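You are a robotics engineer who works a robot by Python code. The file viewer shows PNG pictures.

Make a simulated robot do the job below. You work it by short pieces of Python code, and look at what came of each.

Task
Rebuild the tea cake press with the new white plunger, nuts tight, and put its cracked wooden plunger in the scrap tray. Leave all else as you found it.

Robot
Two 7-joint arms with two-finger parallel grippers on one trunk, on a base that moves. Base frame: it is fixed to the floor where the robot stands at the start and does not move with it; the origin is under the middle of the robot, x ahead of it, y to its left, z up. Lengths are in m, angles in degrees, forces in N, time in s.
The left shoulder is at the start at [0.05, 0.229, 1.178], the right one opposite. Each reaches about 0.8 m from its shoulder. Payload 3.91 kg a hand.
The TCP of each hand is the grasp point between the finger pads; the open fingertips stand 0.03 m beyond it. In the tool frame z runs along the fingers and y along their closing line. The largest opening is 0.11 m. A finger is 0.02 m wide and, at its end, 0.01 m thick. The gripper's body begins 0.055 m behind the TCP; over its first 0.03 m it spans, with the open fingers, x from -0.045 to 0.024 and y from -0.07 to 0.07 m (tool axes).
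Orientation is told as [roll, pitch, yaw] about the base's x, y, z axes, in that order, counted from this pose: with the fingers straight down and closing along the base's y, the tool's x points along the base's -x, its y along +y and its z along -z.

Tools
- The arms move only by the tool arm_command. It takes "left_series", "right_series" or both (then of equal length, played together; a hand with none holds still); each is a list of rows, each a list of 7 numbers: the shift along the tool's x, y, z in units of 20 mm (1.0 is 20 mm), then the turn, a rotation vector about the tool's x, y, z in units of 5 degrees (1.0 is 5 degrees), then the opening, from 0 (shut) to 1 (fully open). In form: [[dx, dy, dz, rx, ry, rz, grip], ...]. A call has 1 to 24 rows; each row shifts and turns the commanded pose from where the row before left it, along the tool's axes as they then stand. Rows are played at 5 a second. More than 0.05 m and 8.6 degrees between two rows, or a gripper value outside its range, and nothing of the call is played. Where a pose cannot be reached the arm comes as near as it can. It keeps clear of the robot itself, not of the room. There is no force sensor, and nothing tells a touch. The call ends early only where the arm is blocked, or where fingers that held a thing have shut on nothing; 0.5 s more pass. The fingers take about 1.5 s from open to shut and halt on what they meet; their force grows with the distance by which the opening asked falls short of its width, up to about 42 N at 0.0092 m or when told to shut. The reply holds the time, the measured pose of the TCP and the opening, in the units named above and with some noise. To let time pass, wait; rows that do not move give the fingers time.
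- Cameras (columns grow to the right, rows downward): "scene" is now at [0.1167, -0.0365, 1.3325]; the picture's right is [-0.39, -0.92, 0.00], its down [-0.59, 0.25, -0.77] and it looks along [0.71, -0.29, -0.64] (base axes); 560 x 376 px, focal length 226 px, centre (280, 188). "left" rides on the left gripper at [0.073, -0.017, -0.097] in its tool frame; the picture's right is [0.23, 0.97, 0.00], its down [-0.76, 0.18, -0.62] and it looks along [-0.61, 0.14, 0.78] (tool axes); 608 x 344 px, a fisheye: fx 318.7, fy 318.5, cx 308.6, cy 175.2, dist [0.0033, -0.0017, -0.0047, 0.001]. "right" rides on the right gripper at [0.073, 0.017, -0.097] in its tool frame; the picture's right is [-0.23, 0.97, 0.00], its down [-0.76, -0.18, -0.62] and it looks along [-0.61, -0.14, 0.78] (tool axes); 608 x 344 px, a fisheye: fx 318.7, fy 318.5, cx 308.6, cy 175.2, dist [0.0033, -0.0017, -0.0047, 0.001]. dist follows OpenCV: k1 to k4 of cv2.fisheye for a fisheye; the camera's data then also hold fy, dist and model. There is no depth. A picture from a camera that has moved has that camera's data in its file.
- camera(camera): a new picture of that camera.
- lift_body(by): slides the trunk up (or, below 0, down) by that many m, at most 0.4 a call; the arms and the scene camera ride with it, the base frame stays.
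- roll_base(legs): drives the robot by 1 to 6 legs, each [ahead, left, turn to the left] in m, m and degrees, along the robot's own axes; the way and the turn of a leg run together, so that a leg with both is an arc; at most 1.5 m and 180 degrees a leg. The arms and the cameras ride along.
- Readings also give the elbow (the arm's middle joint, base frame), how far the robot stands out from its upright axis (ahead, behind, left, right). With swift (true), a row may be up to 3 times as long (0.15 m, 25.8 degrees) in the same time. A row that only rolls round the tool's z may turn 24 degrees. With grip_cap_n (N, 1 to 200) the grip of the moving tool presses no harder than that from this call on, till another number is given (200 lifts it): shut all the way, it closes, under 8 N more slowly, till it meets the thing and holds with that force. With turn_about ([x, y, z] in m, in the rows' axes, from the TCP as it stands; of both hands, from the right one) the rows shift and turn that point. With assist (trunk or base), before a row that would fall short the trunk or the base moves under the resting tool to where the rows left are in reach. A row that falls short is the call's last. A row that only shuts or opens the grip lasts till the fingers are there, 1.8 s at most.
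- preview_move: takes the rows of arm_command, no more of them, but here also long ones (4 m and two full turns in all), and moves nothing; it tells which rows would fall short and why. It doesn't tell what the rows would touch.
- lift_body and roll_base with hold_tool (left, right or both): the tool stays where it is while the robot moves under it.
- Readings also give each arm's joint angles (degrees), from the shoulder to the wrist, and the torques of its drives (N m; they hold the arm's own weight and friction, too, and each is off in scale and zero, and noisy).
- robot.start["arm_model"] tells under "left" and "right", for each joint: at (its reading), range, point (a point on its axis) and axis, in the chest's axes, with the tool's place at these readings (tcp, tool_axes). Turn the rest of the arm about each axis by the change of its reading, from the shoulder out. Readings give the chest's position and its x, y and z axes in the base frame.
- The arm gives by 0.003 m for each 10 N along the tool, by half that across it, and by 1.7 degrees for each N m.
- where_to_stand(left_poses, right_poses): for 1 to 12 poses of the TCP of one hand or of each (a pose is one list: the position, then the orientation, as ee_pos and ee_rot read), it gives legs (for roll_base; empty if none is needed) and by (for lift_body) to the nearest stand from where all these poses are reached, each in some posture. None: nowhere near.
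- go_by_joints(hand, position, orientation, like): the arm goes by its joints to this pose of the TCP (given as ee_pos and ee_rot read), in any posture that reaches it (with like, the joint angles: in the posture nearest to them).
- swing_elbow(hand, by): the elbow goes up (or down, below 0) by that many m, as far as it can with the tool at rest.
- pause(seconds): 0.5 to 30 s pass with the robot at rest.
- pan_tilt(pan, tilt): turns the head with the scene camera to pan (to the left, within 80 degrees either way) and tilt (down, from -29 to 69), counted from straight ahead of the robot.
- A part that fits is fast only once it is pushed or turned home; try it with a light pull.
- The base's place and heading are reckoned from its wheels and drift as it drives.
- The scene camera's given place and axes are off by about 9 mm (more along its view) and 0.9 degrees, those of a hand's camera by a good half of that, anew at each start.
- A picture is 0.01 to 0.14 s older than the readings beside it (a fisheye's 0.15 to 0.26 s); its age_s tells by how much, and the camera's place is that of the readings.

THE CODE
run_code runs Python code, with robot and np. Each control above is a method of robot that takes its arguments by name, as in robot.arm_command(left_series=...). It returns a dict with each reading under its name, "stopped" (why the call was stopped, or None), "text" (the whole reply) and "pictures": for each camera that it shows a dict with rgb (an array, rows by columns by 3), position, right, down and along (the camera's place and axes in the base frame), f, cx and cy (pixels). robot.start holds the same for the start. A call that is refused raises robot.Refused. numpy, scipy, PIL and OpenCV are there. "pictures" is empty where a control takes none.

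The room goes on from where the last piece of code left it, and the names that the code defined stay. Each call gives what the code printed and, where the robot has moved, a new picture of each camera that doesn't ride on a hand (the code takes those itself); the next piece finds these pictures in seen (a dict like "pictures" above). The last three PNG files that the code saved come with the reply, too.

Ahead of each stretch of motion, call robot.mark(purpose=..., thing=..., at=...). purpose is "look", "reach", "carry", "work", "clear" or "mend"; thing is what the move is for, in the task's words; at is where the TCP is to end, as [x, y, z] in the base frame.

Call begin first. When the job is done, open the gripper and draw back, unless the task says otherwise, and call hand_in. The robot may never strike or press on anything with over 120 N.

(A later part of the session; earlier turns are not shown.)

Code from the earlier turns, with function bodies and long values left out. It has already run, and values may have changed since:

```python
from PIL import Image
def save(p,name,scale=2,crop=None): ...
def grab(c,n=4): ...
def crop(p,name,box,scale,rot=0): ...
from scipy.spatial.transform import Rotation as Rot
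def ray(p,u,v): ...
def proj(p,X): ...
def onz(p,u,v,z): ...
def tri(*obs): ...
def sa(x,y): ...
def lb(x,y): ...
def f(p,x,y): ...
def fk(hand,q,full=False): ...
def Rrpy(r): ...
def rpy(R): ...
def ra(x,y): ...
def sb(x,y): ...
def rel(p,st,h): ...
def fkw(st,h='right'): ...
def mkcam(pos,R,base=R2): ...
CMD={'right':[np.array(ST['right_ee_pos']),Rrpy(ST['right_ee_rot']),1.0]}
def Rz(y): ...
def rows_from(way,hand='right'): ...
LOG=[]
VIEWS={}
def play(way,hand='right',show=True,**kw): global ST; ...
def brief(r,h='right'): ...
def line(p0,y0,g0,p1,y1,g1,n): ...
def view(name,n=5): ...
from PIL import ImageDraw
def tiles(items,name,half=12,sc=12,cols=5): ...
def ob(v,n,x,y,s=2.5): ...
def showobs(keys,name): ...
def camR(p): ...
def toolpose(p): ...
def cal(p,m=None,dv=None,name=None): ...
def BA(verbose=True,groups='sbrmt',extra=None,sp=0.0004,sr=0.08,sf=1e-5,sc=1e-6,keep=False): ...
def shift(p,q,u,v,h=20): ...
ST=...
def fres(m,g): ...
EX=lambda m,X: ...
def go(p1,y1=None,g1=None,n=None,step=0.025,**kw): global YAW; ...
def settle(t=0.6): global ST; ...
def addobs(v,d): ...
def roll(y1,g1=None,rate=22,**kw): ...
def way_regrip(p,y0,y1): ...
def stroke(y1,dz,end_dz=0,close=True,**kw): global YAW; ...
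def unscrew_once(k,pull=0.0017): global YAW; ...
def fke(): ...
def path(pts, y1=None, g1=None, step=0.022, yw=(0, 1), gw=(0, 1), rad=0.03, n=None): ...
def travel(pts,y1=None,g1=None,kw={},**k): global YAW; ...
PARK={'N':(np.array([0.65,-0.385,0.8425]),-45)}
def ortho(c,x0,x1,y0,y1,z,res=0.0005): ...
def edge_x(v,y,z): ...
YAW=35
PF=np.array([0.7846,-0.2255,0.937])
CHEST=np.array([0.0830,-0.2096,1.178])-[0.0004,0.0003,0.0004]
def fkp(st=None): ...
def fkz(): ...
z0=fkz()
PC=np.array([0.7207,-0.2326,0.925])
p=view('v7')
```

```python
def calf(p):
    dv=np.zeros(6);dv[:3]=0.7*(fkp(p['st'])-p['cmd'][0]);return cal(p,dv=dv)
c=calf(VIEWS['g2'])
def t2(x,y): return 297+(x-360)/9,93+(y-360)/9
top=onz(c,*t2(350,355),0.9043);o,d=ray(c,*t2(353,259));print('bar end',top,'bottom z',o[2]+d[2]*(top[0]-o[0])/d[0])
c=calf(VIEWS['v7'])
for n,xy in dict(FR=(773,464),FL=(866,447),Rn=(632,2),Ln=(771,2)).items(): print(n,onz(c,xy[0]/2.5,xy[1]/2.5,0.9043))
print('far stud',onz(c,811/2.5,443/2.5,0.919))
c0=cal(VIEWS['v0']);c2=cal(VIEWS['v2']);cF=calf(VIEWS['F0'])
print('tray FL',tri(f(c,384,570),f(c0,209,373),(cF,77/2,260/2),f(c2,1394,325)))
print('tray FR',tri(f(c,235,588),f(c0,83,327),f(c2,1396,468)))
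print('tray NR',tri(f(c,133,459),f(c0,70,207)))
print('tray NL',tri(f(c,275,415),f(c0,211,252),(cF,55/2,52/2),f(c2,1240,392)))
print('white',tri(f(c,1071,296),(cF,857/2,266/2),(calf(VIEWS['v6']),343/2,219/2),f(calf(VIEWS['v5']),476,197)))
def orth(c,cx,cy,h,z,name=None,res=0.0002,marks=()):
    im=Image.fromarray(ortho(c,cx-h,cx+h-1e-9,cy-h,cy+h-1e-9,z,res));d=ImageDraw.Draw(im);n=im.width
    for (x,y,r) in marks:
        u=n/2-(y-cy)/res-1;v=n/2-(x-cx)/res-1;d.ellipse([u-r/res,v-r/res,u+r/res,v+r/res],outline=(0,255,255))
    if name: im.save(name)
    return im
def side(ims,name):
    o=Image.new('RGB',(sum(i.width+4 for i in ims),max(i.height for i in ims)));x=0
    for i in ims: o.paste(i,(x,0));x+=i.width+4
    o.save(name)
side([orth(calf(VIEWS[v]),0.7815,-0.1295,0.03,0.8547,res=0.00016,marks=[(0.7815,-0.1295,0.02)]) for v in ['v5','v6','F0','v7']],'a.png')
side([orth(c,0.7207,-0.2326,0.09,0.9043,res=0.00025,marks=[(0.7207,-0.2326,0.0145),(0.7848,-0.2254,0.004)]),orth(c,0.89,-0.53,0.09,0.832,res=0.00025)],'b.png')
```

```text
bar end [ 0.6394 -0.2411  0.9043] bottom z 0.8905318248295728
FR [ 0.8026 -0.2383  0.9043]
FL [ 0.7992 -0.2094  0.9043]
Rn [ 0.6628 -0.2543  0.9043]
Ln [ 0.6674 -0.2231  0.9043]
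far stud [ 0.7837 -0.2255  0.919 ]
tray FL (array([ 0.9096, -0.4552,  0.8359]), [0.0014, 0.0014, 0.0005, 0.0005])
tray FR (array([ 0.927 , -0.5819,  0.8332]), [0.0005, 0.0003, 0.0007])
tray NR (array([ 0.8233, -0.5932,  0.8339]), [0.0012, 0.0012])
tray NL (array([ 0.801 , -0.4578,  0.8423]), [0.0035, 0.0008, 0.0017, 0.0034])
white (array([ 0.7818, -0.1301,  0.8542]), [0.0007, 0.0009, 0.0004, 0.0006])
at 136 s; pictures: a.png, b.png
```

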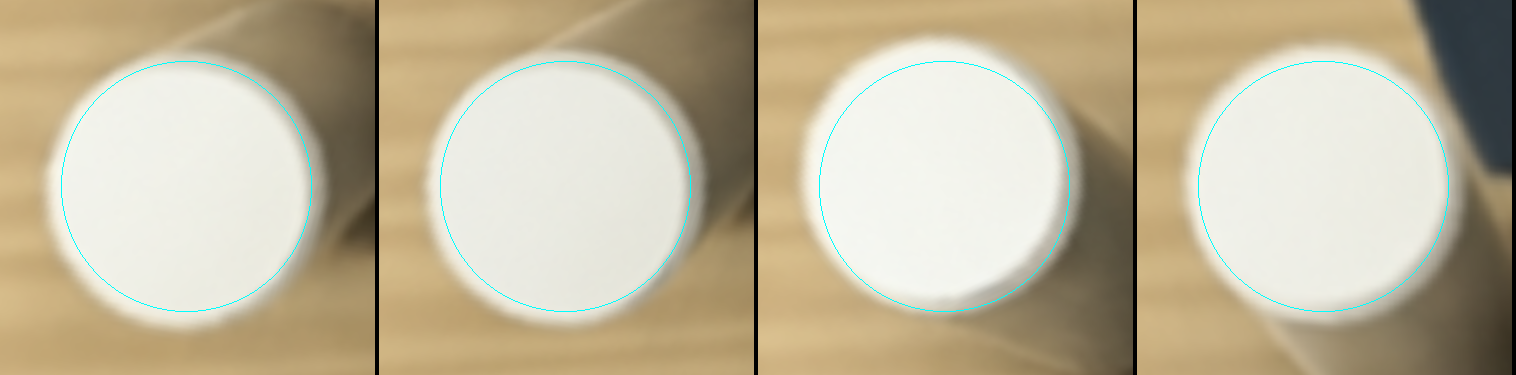

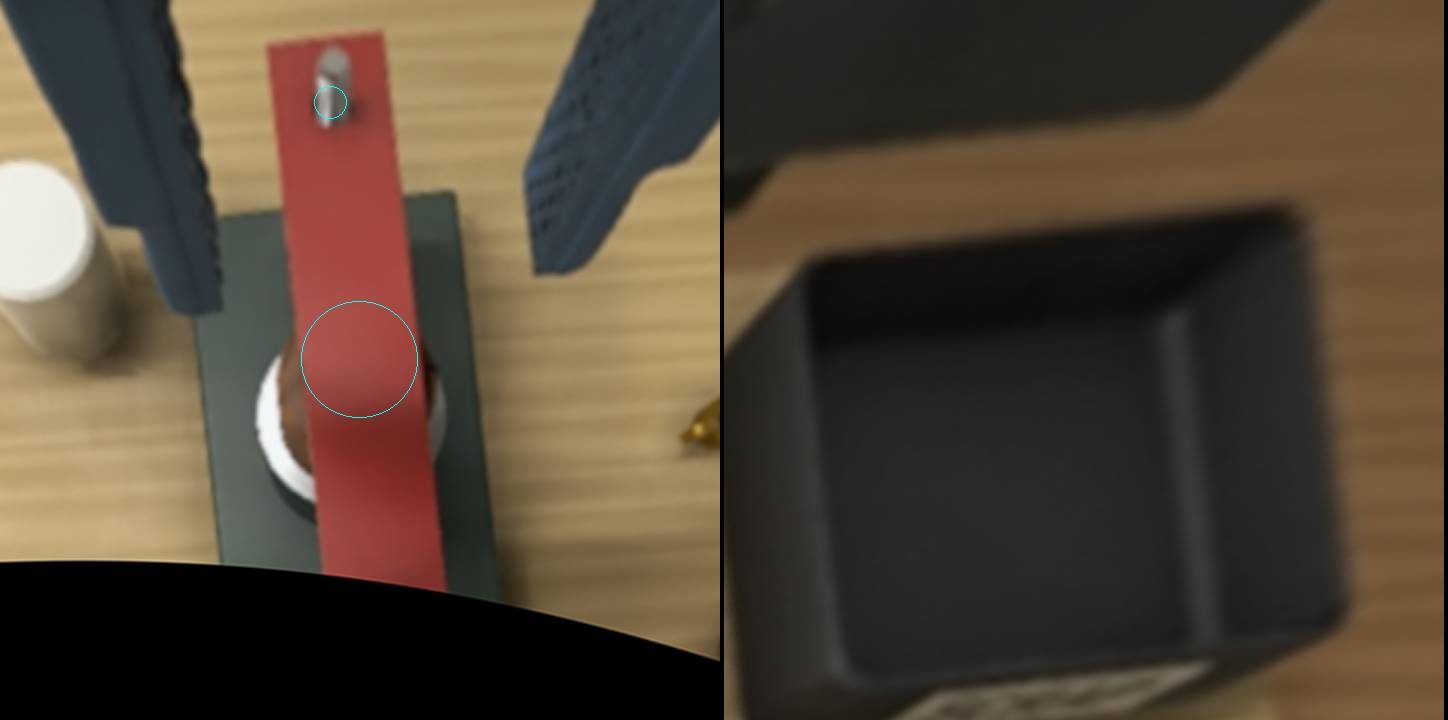

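```python
PC=np.array([0.7205,-0.2331,0.9238])
travel([PC],6.3,0.42,n=5);view('bar_open',3)
go(PC,g1=0.0,grip_cap_n=35);settle(0.5);fke();p=view('bar_g0');save(p,'a.png',2)
assert 0.025<ST['right_gripper_width']<0.033
robot.mark(purpose="carry",thing="red crossbar",at=[0.70,-0.465,0.84])
go(PC+[0,0,0.004],n=2);fke()
assert fkz()>-0.002
go(PC+[0,0,0.016],n=3);fke()
assert fkz()>-0.002
go(PC+[0,0,0.034],n=3);settle(0.5);fke()
p=view('bar_g1');save(p,'b.png',2)
```

```text
t 137.7 pos [0.7201, -0.2329, 0.9251] rot [0.0, -0.1, 6.6] err mm [-0.4  0.2  1.3] deg [ 0.01 -0.1   0.3 ] w 0.048 
   q [-53.0, 120.9, 23.9, 89.2, -68.3, 59.0, -130.5] tau [8.57, 4.0, 5.62, -2.23, 0.05, -0.11, -0.21] chest z 1.1776
   fk err mm [-1.54  0.61  0.41] deg [-0.07  0.08  0.25] trunk [-0.398, 0.105] elbow [0.5562, -0.4347, 1.2652]
t 138.9 pos [0.7201, -0.233, 0.9253] rot [0.0, -0.1, 6.6] err mm [-0.4  0.1  1.5] deg [ 0.01 -0.1   0.3 ] w 0.0295 
   q [-52.9, 120.9, 23.9, 89.2, -68.3, 59.0, -130.5] tau [8.32, 4.0, 5.66, -2.15, 0.13, -0.07, -0.16] chest z 1.1776
   fk err mm [-1.19  0.91  1.2 ] deg [-0.01  0.    0.25] trunk [-0.398, 0.105] elbow [0.5579, -0.44, 1.2629]
t 140.2 pos [0.7198, -0.2319, 0.9275] rot [0.0, -0.1, 6.6] err mm [-0.7  1.2 -0.3] deg [ 0.01 -0.1   0.3 ] w 0.0295 
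   q [-52.3, 120.8, 23.8, 89.3, -68.3, 59.5, -130.5] tau [9.27, 4.09, 6.19, -2.36, 0.16, 0.04, -0.21] chest z 1.1776
   fk err mm [-0.98  0.47  0.46] deg [-0.06 -0.01  0.22] trunk [-0.398, 0.105] elbow [0.5578, -0.4373, 1.2666]
t 141.0 pos [0.7207, -0.2325, 0.9412] rot [0.1, -0.1, 6.5] err mm [0.2 0.6 1.4] deg [ 0.11 -0.09  0.2 ] w 0.0295 
   q [-50.4, 120.5, 23.7, 89.4, -68.0, 61.3, -130.8] tau [8.78, 4.68, 6.48, -2.87, 0.08, -0.03, -0.2] chest z 1.1776
   fk err mm [ 0.06 -0.15  0.47] deg [-0.06  0.04  0.19] trunk [-0.398, 0.105] elbow [0.5561, -0.443, 1.2695]
t 142.0 pos [0.7226, -0.232, 0.9596] rot [0.0, -0.1, 6.5] err mm [2.1 1.1 1.8] deg [ 0.01 -0.1   0.2 ] w 0.0295 
   q [-47.5, 120.2, 23.5, 89.8, -67.7, 63.9, -130.9] tau [8.6, 5.11, 6.62, -3.03, 0.17, 0.01, -0.21] chest z 1.1776
   fk err mm [ 0.35 -0.23  0.34] deg [-0.07 -0.02  0.18] trunk [-0.398, 0.105] elbow [0.5519, -0.4463, 1.2744]
at 143 s; pictures: scene, a.png, b.png
```

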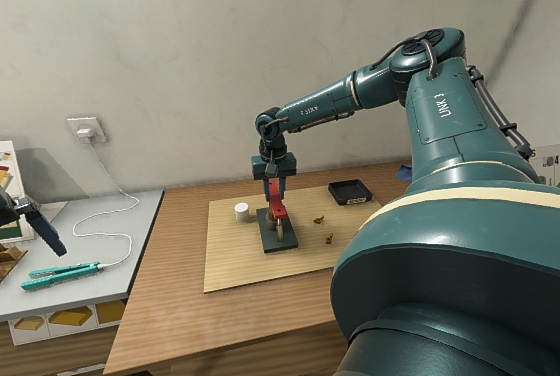

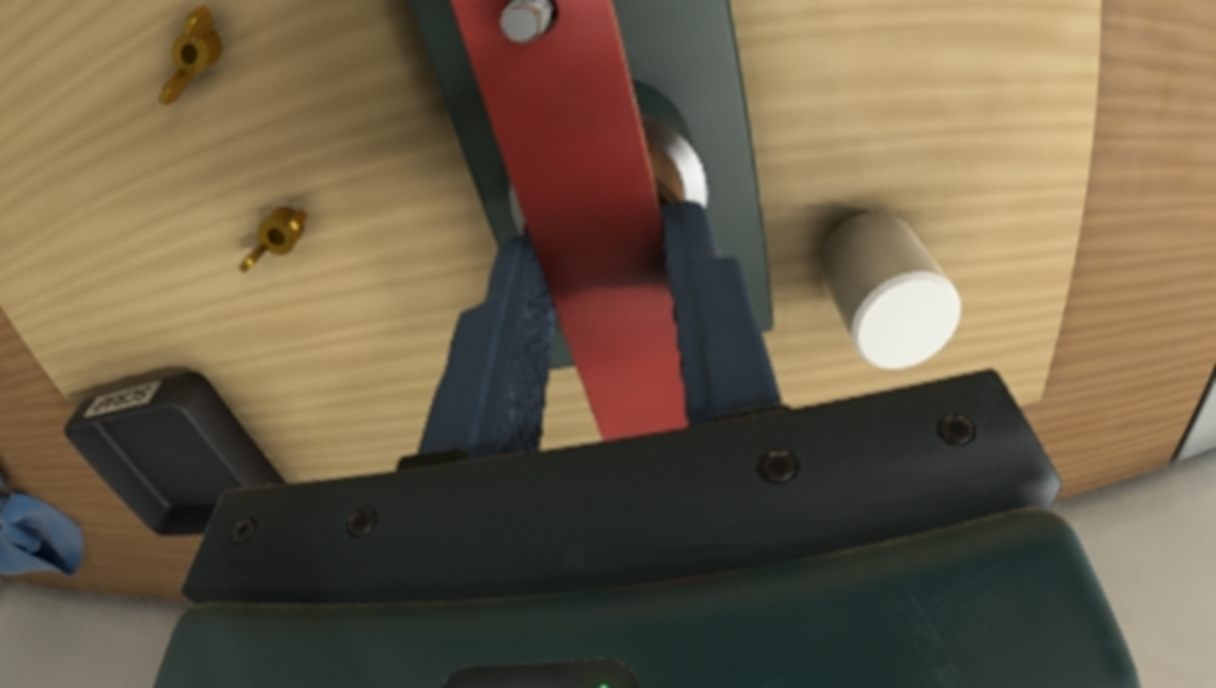

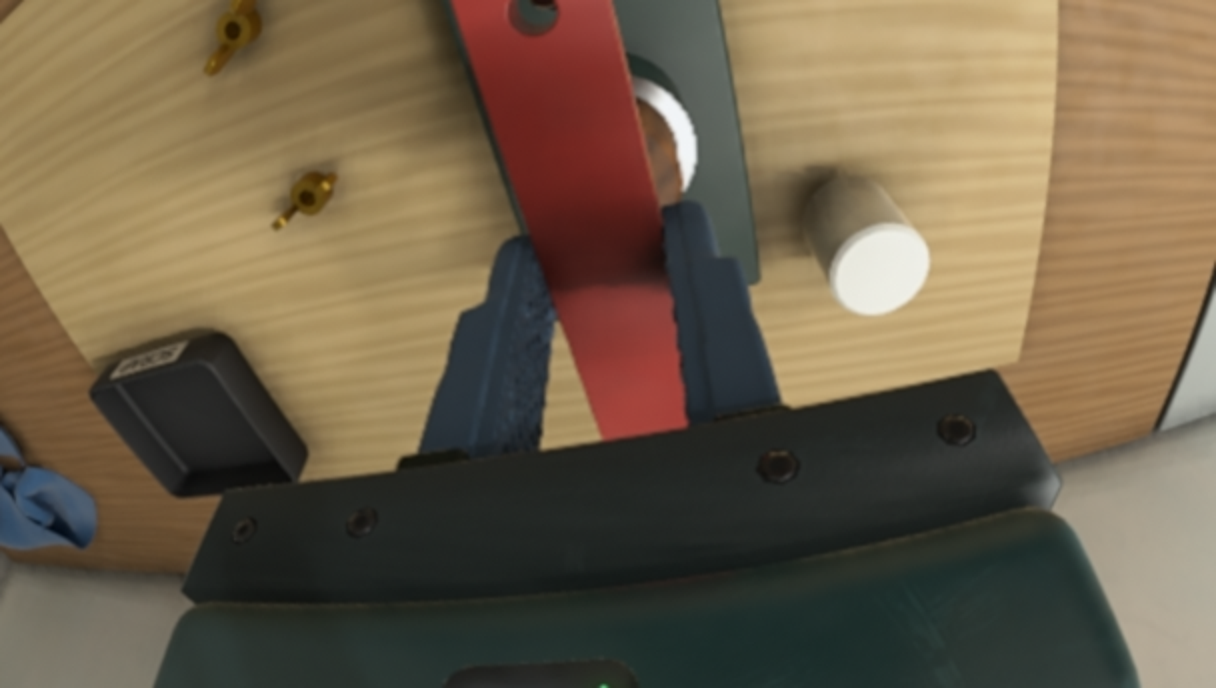

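```python
PB=np.array([0.69,-0.465,0.8402])
robot.mark(purpose="carry",thing="red crossbar",at=PB.tolist())
travel([[PC[0],PC[1],0.975],[PB[0],PB[1],0.955],PB+[0,0,0.007]],rad=0.06)
z0=fkz();go(PB,n=2);fke();print(fkz()-z0)
p=view('bar_park');save(p,'a.png',2)
```

```text
t 146.2 pos [0.6908, -0.465, 0.8468] rot [0.0, -0.1, 6.6] err mm [ 0.8  0.  -0.4] deg [ 0.01 -0.1   0.3 ] w 0.0295 
   q [-38.8, 64.7, 35.4, 91.4, -109.8, 84.6, -156.9] tau [2.81, 8.27, 7.27, 2.57, 0.19, -0.12, -0.23] chest z 1.1774
   fk err mm [ 0.26 -0.07 -0.07] deg [-0.1  -0.02  0.35] trunk [-0.398, 0.105] elbow [0.4247, -0.595, 1.0725]
t 146.8 pos [0.6912, -0.4655, 0.8431] rot [0.1, -0.1, 6.6] err mm [ 1.2 -0.5  2.9] deg [ 0.11 -0.09  0.3 ] w 0.0295 
   q [-38.4, 64.7, 34.3, 90.8, -109.8, 83.8, -157.0] tau [1.82, 7.13, 7.11, 2.99, 0.03, -0.15, -0.2] chest z 1.1775
   fk err mm [ 0.41 -0.45  1.86] deg [-0.04  0.05  0.26] trunk [-0.398, 0.105] elbow [0.4226, -0.5962, 1.0714]
0.001933414789549448
at 147 s; pictures: scene, a.png
```

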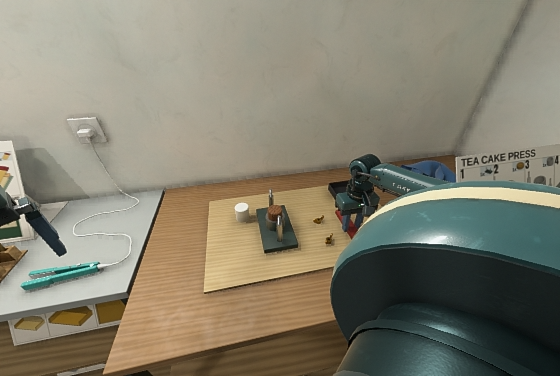

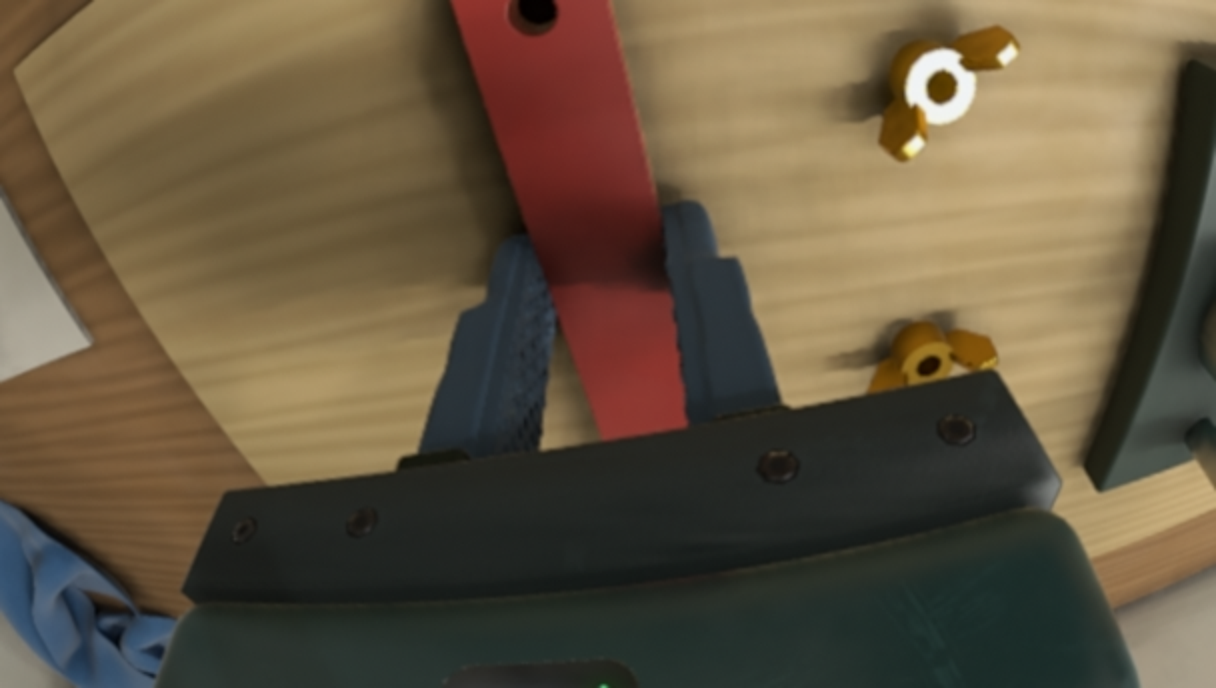

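```python
TILT=0.0
def travel(pts,y1=None,g1=None,tilt=None,kw={},dry=False,**k):
    global YAW,TILT
    w=path(pts,y1,g1,**k);t1=TILT if tilt is None else tilt;yw=k.get('yw',(0,1))
    ss=np.clip((np.linspace(0,1,len(w)+1)[1:]-yw[0])/(yw[1]-yw[0]),0,1)
    w=[(p,R@Rot.from_euler('y',TILT+(t1-TILT)*s,degrees=True).as_matrix(),g) for (p,R,g),s in zip(w,ss)]
    t=robot.preview_move(right_series=rows_from(w[:24]))['text']
    if dry: print(len(w),t);return
    if 'every row' not in t: raise RuntimeError(t)
    r=play(w,**kw);YAW=YAW if y1 is None else y1;TILT=t1;fke();return r
print((Rz(6.3)@Rot.from_euler('y',-12,degrees=True).as_matrix())[:,2])
robot.mark(purpose="clear",thing="red crossbar",at=(PB+[0,0,0.04]).tolist())
PBz=fkp()[2]
play([(PB+[0,0,0.0012],Rz(YAW),0.0),(PB+[0,0,0.0012],Rz(YAW),0.41)]);fke();view('bar_rel',3)
robot.mark(purpose="reach",thing="cracked wooden plunger",at=[0.716,-0.233,0.902])
travel([[PB[0],PB[1],0.975],[0.716,-0.2332,0.975]],6.3,0.62,tilt=-12,rad=0.06,yw=(0.3,1),gw=(0.3,1));settle(0.7)
p=view('v8');save(p,'a.png',2.5)
S4=grab('scene');crop(S4,'b.png',(225,175,385,260),8)
```

```text
[ 0.2067  0.0228 -0.9781]
t 147.4 pos [0.6916, -0.4646, 0.8431] rot [0.1, -0.1, 6.6] err mm [1.6 0.4 1.7] deg [ 0.11 -0.09  0.3 ] w 0.0452 
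   q [-38.3, 64.8, 34.2, 90.9, -109.8, 83.8, -156.8] tau [2.26, 7.81, 6.81, 2.77, 0.12, -0.03, -0.17] chest z 1.1774
   fk err mm [0.71 0.59 1.12] deg [-0.05 -0.01  0.25] trunk [-0.398, 0.105] elbow [0.4249, -0.5956, 1.0706]
t 151.2 pos [0.7158, -0.232, 0.9757] rot [-0.2, -12.1, 6.7] err mm [-0.2  1.2  0.7] deg [-0.18 -0.12  0.36] w 0.0688 
   q [-45.8, 109.8, 32.7, 101.8, -90.5, 67.3, -117.1] tau [7.35, 4.82, 6.81, -0.86, -0.15, -0.26, -0.09] chest z 1.1774
   fk err mm [0.02 0.64 1.03] deg [-0.18 -0.13  0.34] trunk [-0.398, 0.105] elbow [0.5401, -0.4896, 1.2478]
at 152 s; pictures: scene, a.png, b.png
```

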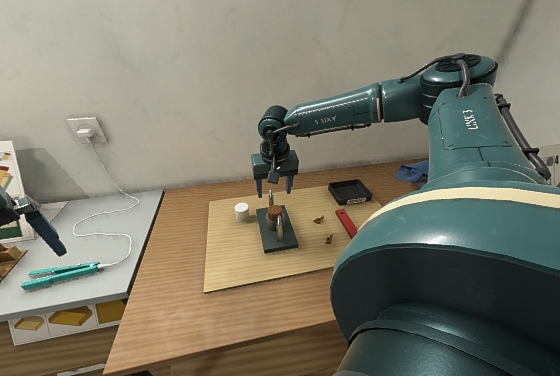

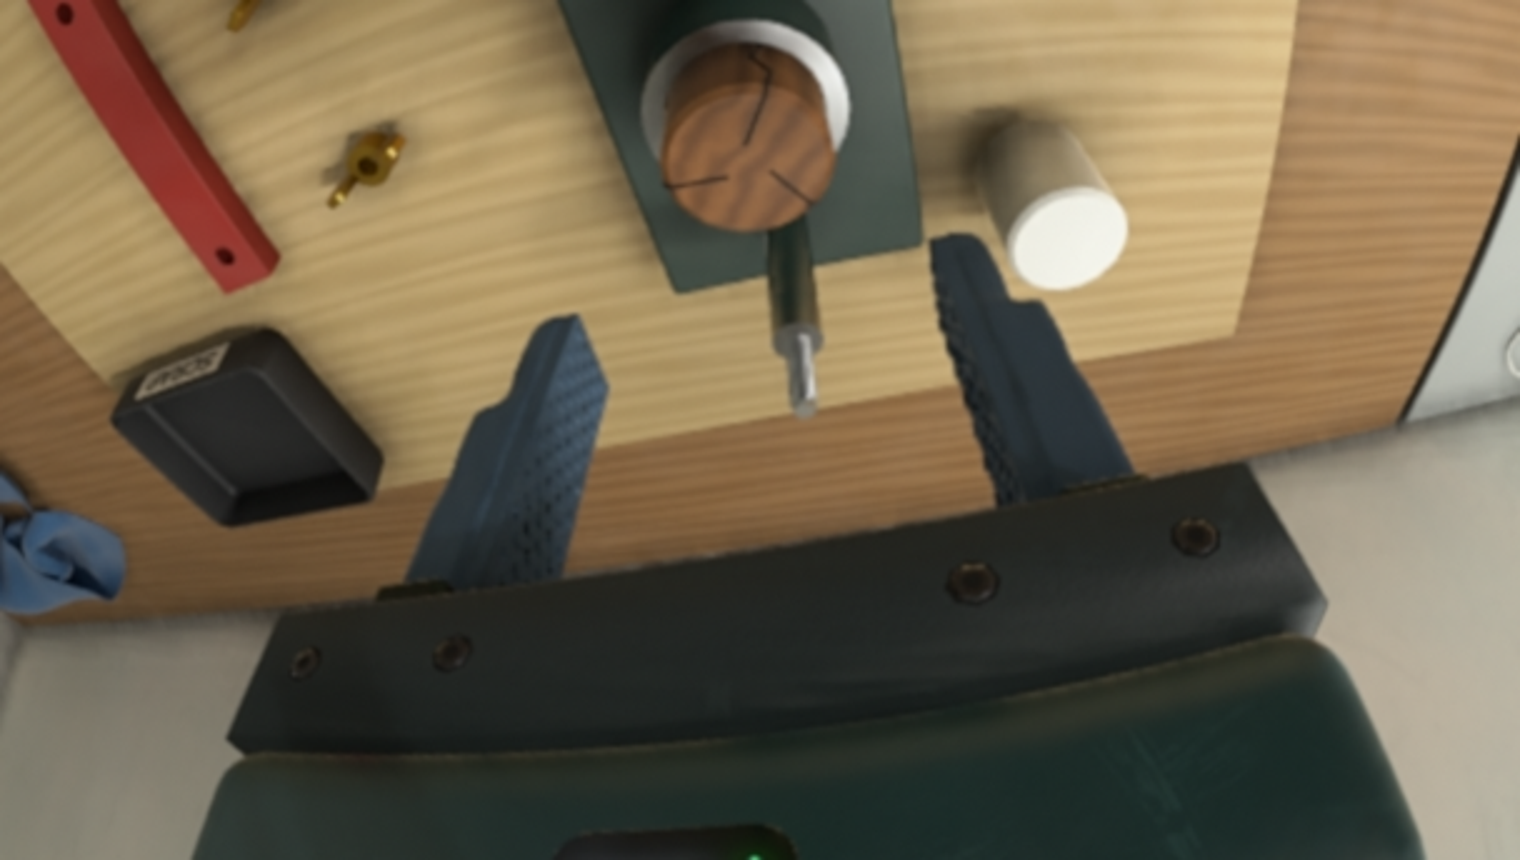

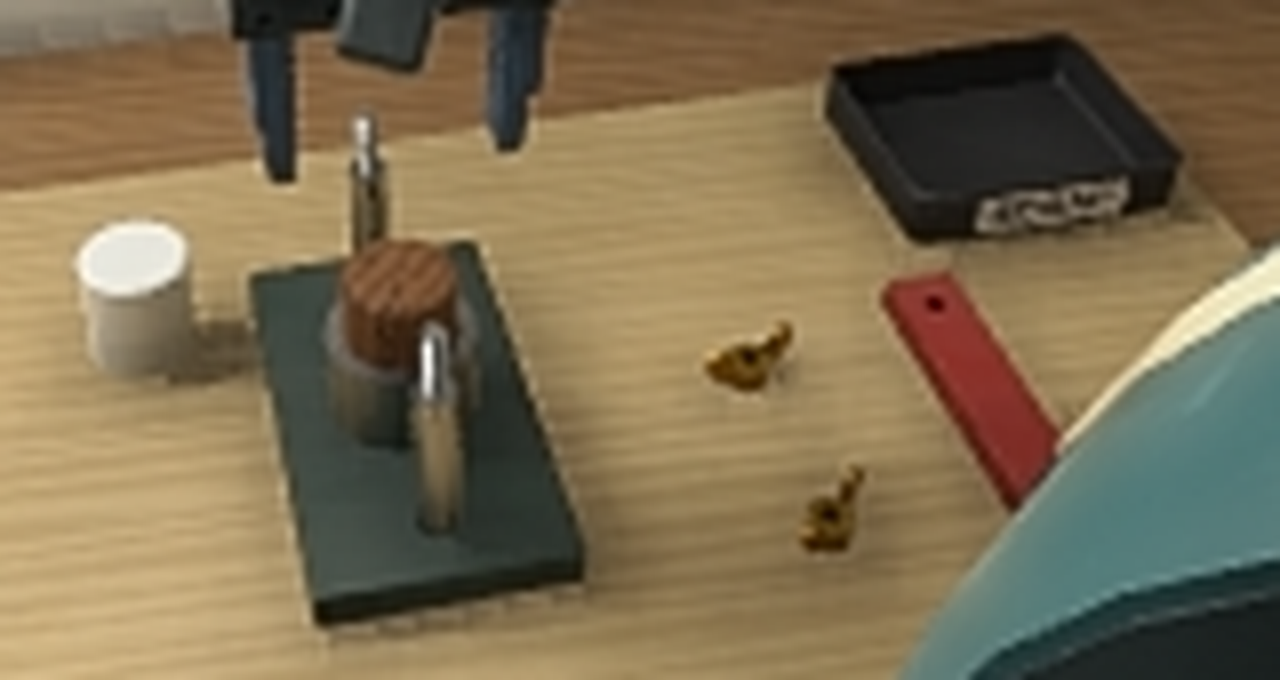

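```python
def calf(p):
    dv=np.zeros(6);dv[:3]=0.7*(fkp(p['st'])-p['cmd'][0])
    dv[3:]=0.8*(Rot.from_matrix(fkw(p['st'])[1]@p['cmd'][1].T).as_rotvec()-np.radians([-0.03,0.06,0.18]));return cal(p,dv=dv)
c=calf(VIEWS['v8'])
for n,xy in dict(ptop=(749,157),rim=(746,110)).items():
    o,d=ray(*f(c,*xy));print(n,o+d*(0.7205-o[0])/d[0])
o,d=ray(*f(c,803,410));print('stud',o+d*(0.7846-o[0])/d[0]);o,d=ray(*f(c,798,341));print('shoulder',o+d*(0.7846-o[0])/d[0])
side([orth(c,0.7205,-0.2328,0.035,z,res=0.0002,marks=[(0.7205,-0.2328,r)]) for z,r in [(0.889,0.022),(0.886,0.022),(0.865,0.029),(0.861,0.029)]],'a.png')
side([orth(calf(VIEWS[v]),0.7205,-0.2328,0.035,0.863,res=0.0002,marks=[(0.7205,-0.2328,0.029)]) for v in ['v7','N_up2','v5','v0']],'b.png')
```

```text
ptop [ 0.7205 -0.2324  0.887 ]
rim [ 0.7205 -0.2326  0.8604]
stud [ 0.7846 -0.2265  0.9172]
shoulder [ 0.7846 -0.2259  0.8894]
at 152 s; pictures: a.png, b.png
```

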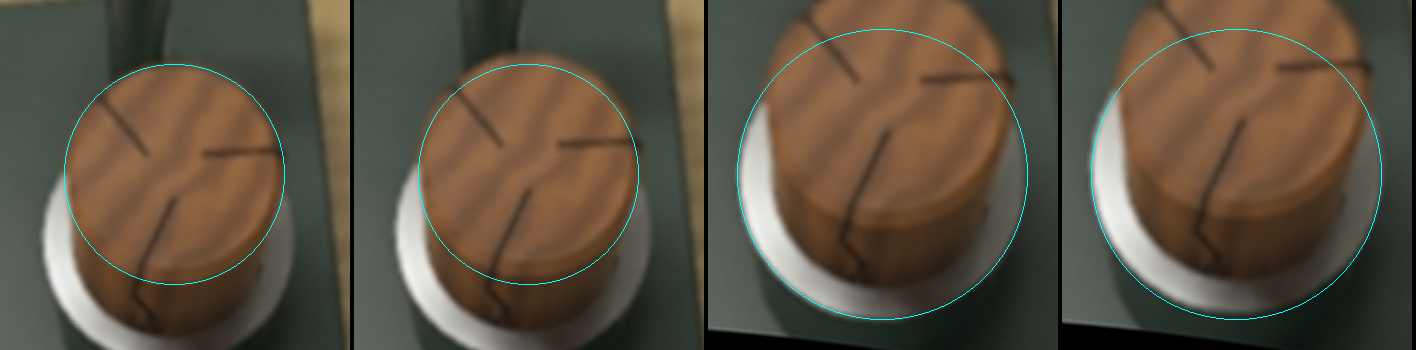

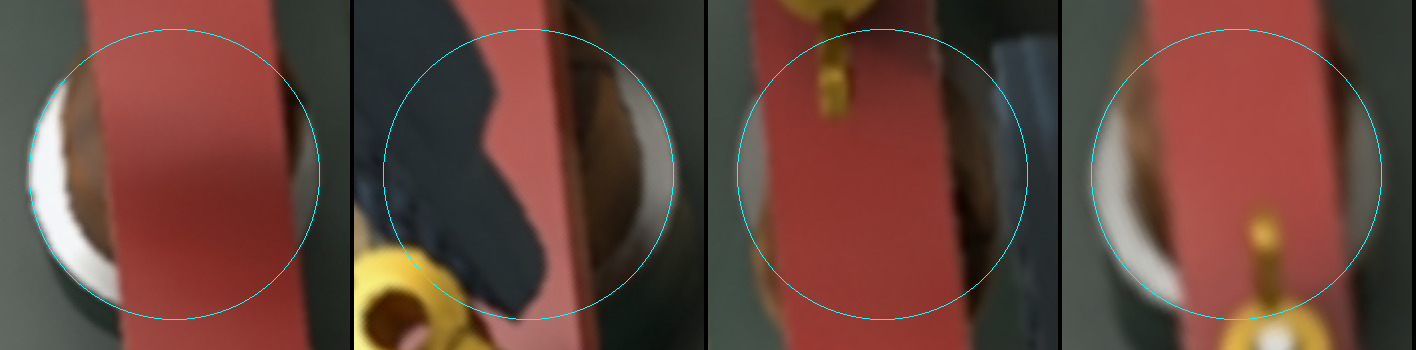

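```python
PW=np.array([0.7168,-0.2334,0.898])
travel([PW],g1=0.56,n=6);view('pl_open',3)
Rn=CMD['right'][1]
play([(PW,Rn,0.0)],grip_cap_n=20);fke();p=view('pl_g0');save(p,'a.png',2)
assert 0.04<ST['right_gripper_width']<0.047
robot.mark(purpose="carry",thing="cracked wooden plunger",at=[0.856,-0.519,0.868])
travel([PW+[0,0,0.045]],n=7);settle(0.5)
p=view('pl_g1');save(p,'b.png',2)
S4=grab('scene');crop(S4,'c.png',(225,175,385,260),8)
travel([[0.74,-0.30,0.95],[0.856,-0.519,0.93],[0.856,-0.519,0.866]],-14,rad=0.05,dry=True)
```

```text
t 153.7 pos [0.7159, -0.232, 0.8997] rot [-0.2, -12.1, 6.7] err mm [-0.9  1.4  1.7] deg [-0.18 -0.12  0.36] w 0.0628 
   q [-54.3, 115.9, 24.9, 99.2, -91.8, 51.3, -113.0] tau [7.13, 4.54, 6.28, -1.7, 0.06, -0.09, -0.2] chest z 1.1779
   fk err mm [-0.5   0.39  0.98] deg [-0.18 -0.15  0.39] trunk [-0.398, 0.105] elbow [0.5553, -0.4586, 1.2477]
t 155.4 pos [0.7159, -0.232, 0.8997] rot [-0.3, -12.1, 6.7] err mm [-0.9  1.4  1.7] deg [-0.28 -0.13  0.34] w 0.0435 
   q [-54.3, 115.9, 24.9, 99.2, -91.8, 51.4, -113.0] tau [7.53, 4.46, 5.92, -1.36, -0.03, -0.13, -0.15] chest z 1.1779
   fk err mm [-0.59  0.07  0.95] deg [-0.28 -0.12  0.37] trunk [-0.398, 0.105] elbow [0.5553, -0.4586, 1.2477]
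t 157.1 pos [0.7161, -0.233, 0.9439] rot [-0.3, -12.0, 6.7] err mm [-0.7  0.4  0.9] deg [-0.29 -0.03  0.34] w 0.0435 
   q [-46.0, 113.9, 24.5, 101.2, -89.3, 58.4, -115.5] tau [7.28, 4.77, 6.72, -1.4, 0.02, -0.11, -0.17] chest z 1.1779
   fk err mm [-1.08  0.3   0.62] deg [-0.17 -0.04  0.28] trunk [-0.398, 0.105] elbow [0.5452, -0.4778, 1.2584]
17 right hand would fall short: row 17 (row 17: joint 1, 7 at its end (1 is at the shoulder); short by 0.007 m and 1.0 degrees; another posture of the arm reaches the last pose; with assist the robot looks for a place from which the rows are in reach)
at 158 s; pictures: scene, a.png, b.png, c.png
```

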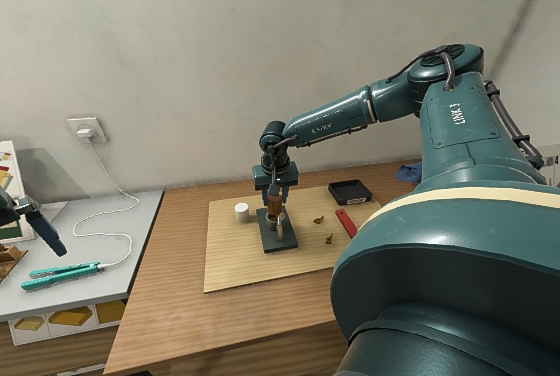

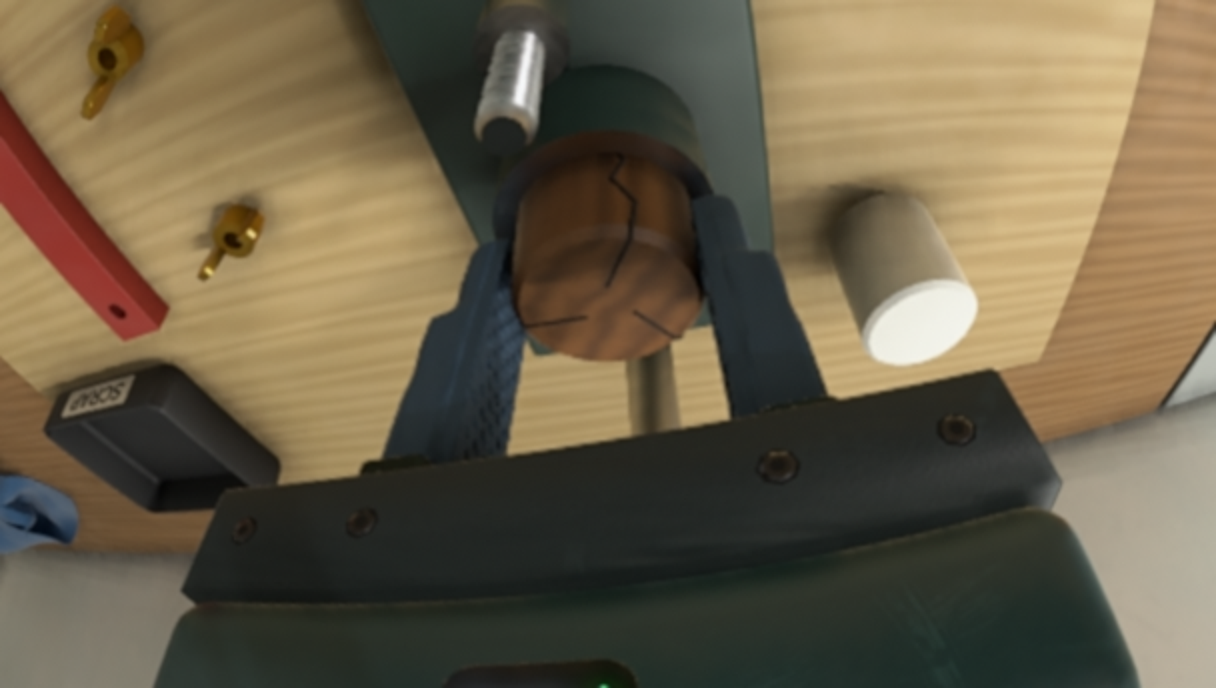

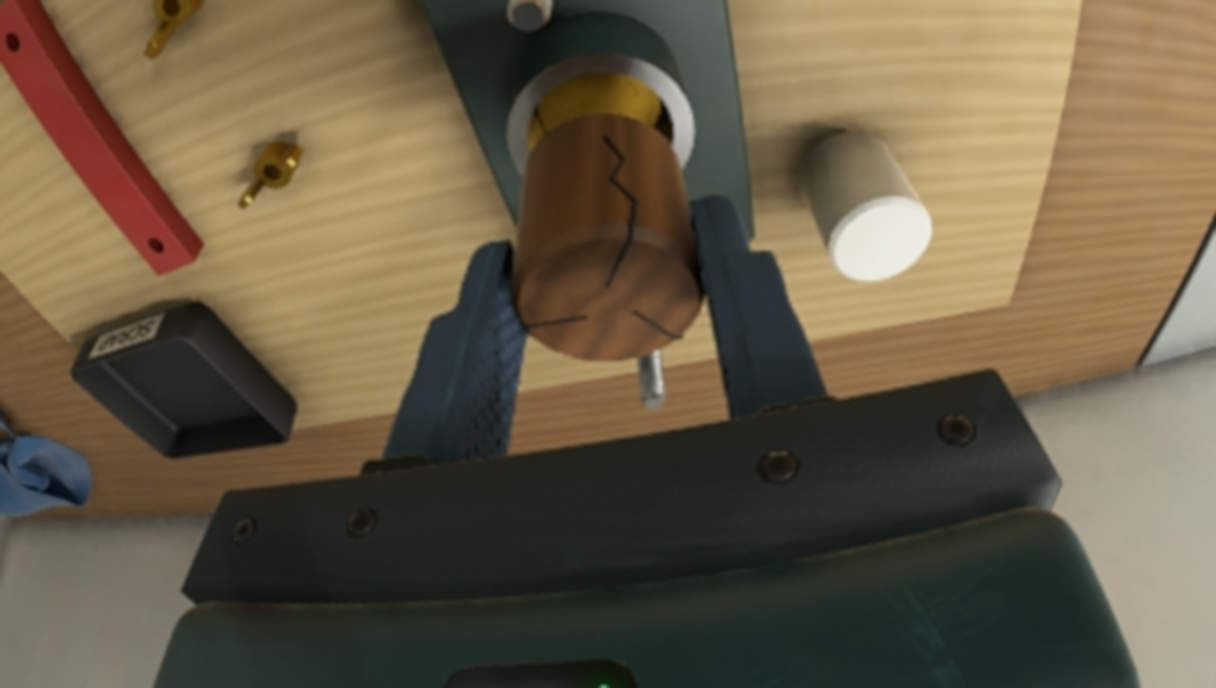

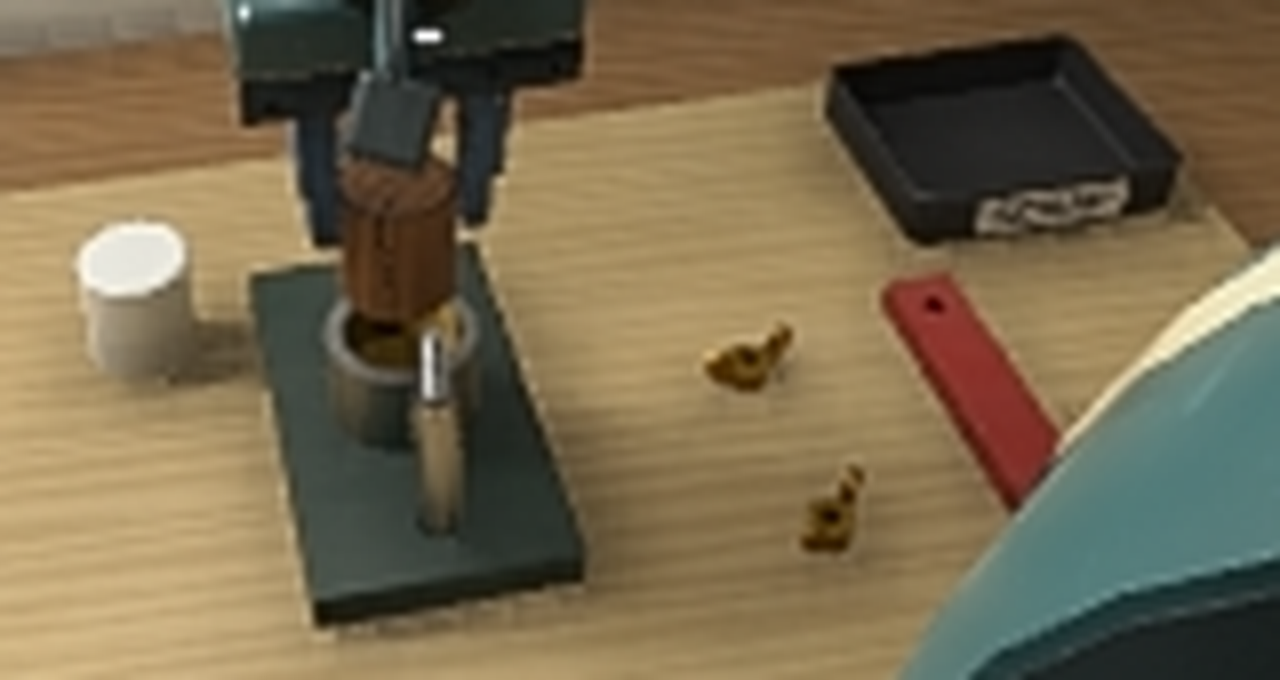

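```python
for y in [-20,-28,-36,-45]:
  for T_ in ([0.856,-0.519],[0.848,-0.512]):
    print(y,T_,end=' ');travel([[0.74,-0.30,0.95],T_+[0.93],T_+[0.863]],y,rad=0.05,dry=True)
```

```text
-20 [0.856, -0.519] 17 right hand would fall short: row 17 (row 17: joint 1 at its end (1 is at the shoulder); short by 0.009 m and 1.0 degrees; another posture of the arm reaches the last pose; with assist the robot looks for a place from which the rows are in reach)
-20 [0.848, -0.512] 17 every row is in reach
-28 [0.856, -0.519] 17 right hand would fall short: row 16, 17 (row 16: joint 1 at its end (1 is at the shoulder); short by 0.005 m and 1.0 degrees; another posture of the arm reaches the last pose; with assist the robot looks for a place from which the rows are in reach)
-28 [0.848, -0.512] 17 every row is in reach
-36 [0.856, -0.519] 17 right hand would fall short: row 16, 17 (row 16: joint 1 at its end (1 is at the shoulder); short by 0.008 m and 1.0 degrees; another posture of the arm reaches the last pose; with assist the robot looks for a place from which the rows are in reach)
-36 [0.848, -0.512] 17 right hand would fall short: row 17 (row 17: joint 1 at its end (1 is at the shoulder); short by 0.005 m and 1.0 degrees; another posture of the arm reaches the last pose; with assist the robot looks for a place from which the rows are in reach)
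-45 [0.856, -0.519] 17 right hand would fall short: row 16, 17 (row 16: joint 1 at its end (1 is at the shoulder); short by 0.013 m and 3.0 degrees; another posture of the arm reaches the last pose; with assist the robot looks for a place from which the rows are in reach)
-45 [0.848, -0.512] 17 right hand would fall short: row 17 (row 17: joint 1 at its end (1 is at the shoulder); short by 0.009 m and 2.0 degrees; another posture of the arm reaches the last pose; with assist the robot looks for a place from which the rows are in reach)
at 158 s; pictures: scene
```

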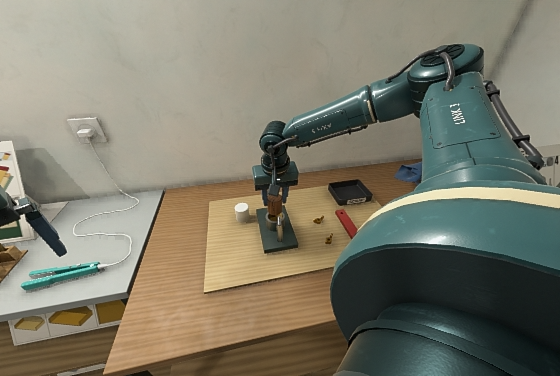

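```python
PT=np.array([0.848,-0.512,0.867])
robot.mark(purpose="carry",thing="cracked wooden plunger",at=PT.tolist())
travel([[0.74,-0.30,0.95],[0.848,-0.512,0.935],[0.848,-0.512,0.908]],-20,rad=0.05);settle(0.5)
p=view('tray0');save(p,'a.png',2);c=calf(p)
orth(c,0.86,-0.52,0.09,0.835,'b.png',res=0.00025,marks=[(0.852,-0.5135,0.022)])
S4=grab('scene');crop(S4,'c.png',(225,165,385,260),8)
```

```text
t 161.3 pos [0.849, -0.5109, 0.9076] rot [-0.1, -12.0, -20.0] err mm [ 1.   1.1 -0.4] deg [-0.09  0.03 -0.02] w 0.0435 
   q [-56.2, 103.1, 18.8, 52.4, -65.4, 55.5, -150.0] tau [5.33, 6.72, 4.66, -3.85, 0.09, -0.3, -0.2] chest z 1.1779
   fk err mm [ 0.42  0.66 -2.49] deg [-0.1   0.14  0.09] trunk [-0.398, 0.105] elbow [0.535, -0.5118, 1.2039]
at 162 s; pictures: scene, a.png, b.png, c.png
```

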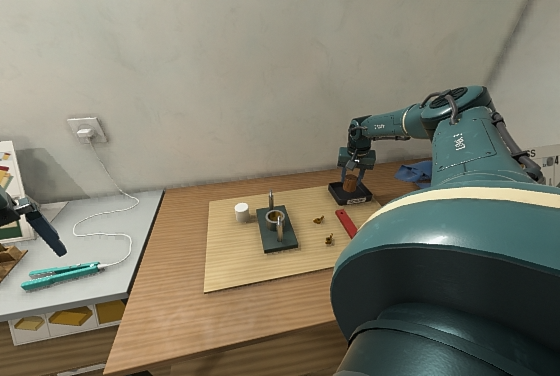

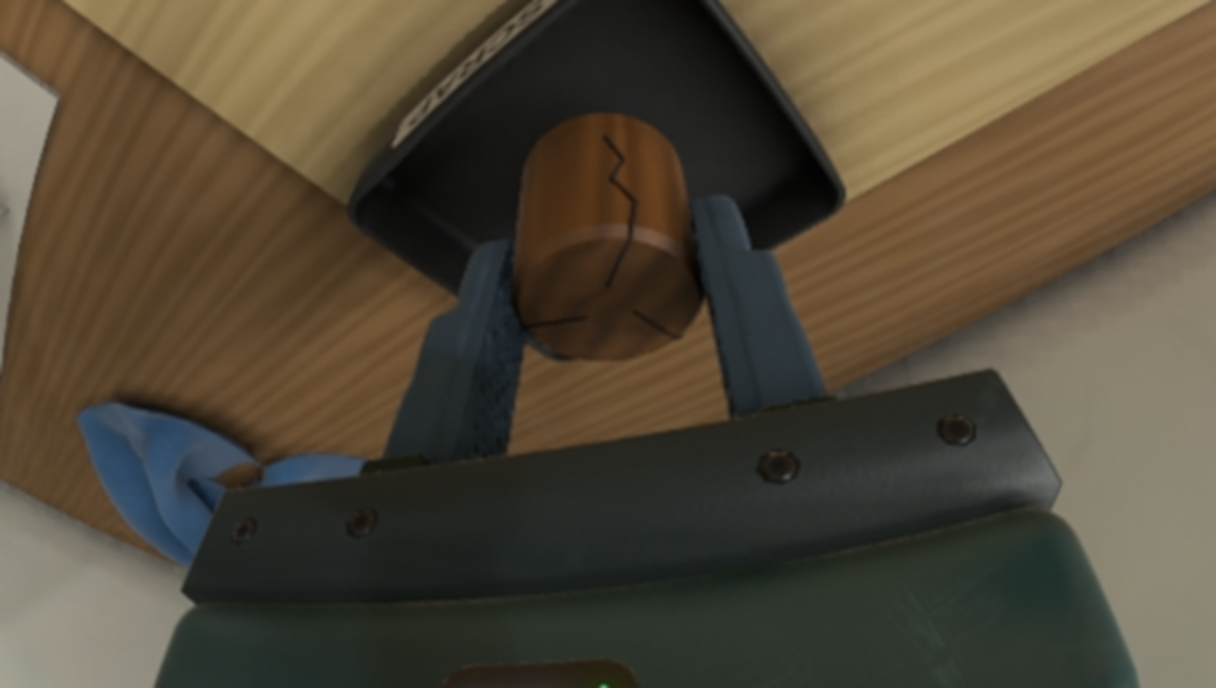

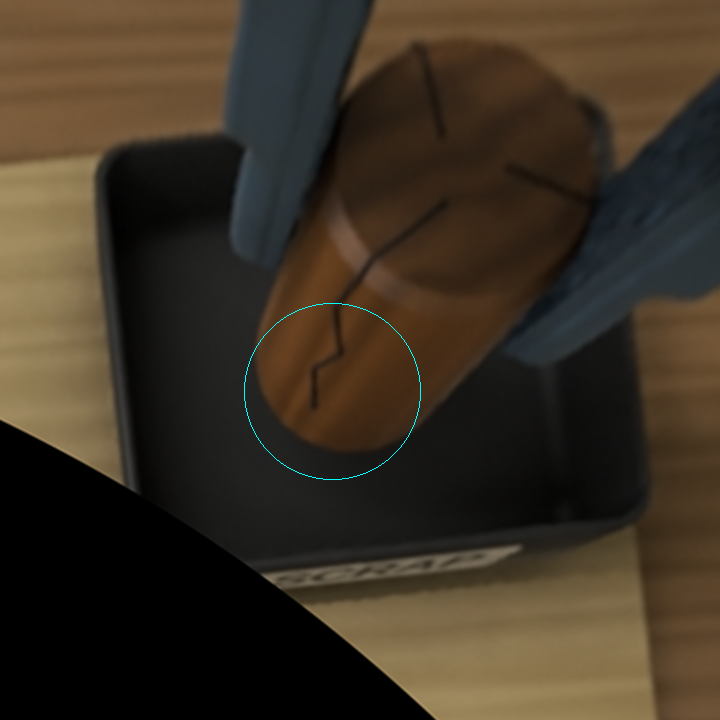

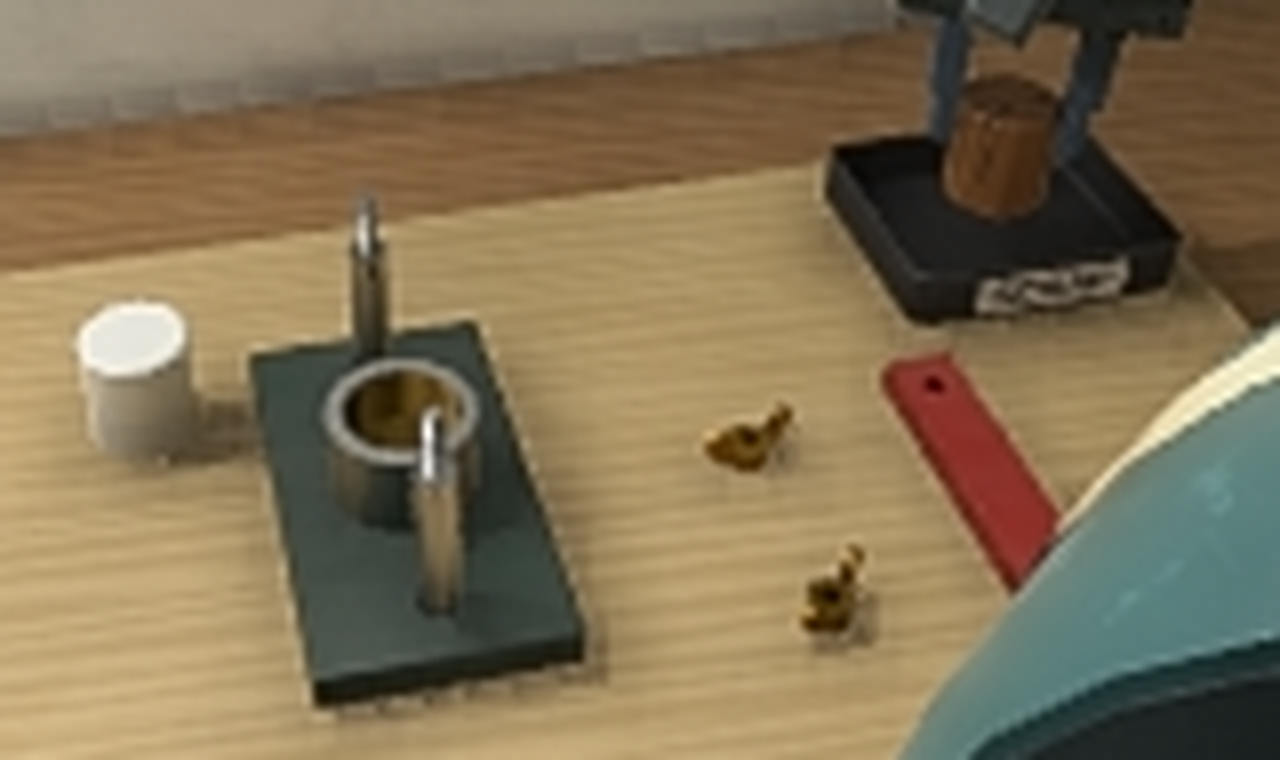

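```python
travel([[0.845,-0.512,0.874]],n=4);z0=fkz()
travel([[0.845,-0.512,0.8675]],n=2);print(fkz()-z0)
p=view('tray1');save(p,'a.png',2)
```

```text
t 162.9 pos [0.8467, -0.5104, 0.874] rot [-0.1, -12.0, -19.9] err mm [1.7 1.6 0. ] deg [-0.09  0.03  0.08] w 0.0435 
   q [-65.6, 104.6, 20.6, 51.3, -59.6, 50.0, -151.4] tau [5.57, 4.31, 3.95, -4.19, 0.07, -0.33, -0.21] chest z 1.1779
   fk err mm [-0.36  0.25 -1.01] deg [-0.18  0.1   0.13] trunk [-0.398, 0.105] elbow [0.5423, -0.5025, 1.1957]
t 163.7 pos [0.846, -0.5108, 0.8717] rot [-0.1, -12.1, -20.0] err mm [1.  1.2 4.2] deg [-0.13 -0.06 -0.02] w 0.0435 
   q [-66.2, 106.3, 17.4, 50.5, -55.1, 48.3, -152.7] tau [4.83, 4.45, 2.9, -3.21, 0.27, -0.49, -0.19] chest z 1.1792
   fk err mm [1.25 0.51 2.55] deg [-0.19 -0.09 -0.03] trunk [-0.398, 0.105] elbow [0.5434, -0.495, 1.202]
0.0035617799487386304
at 164 s; pictures: scene, a.png
```

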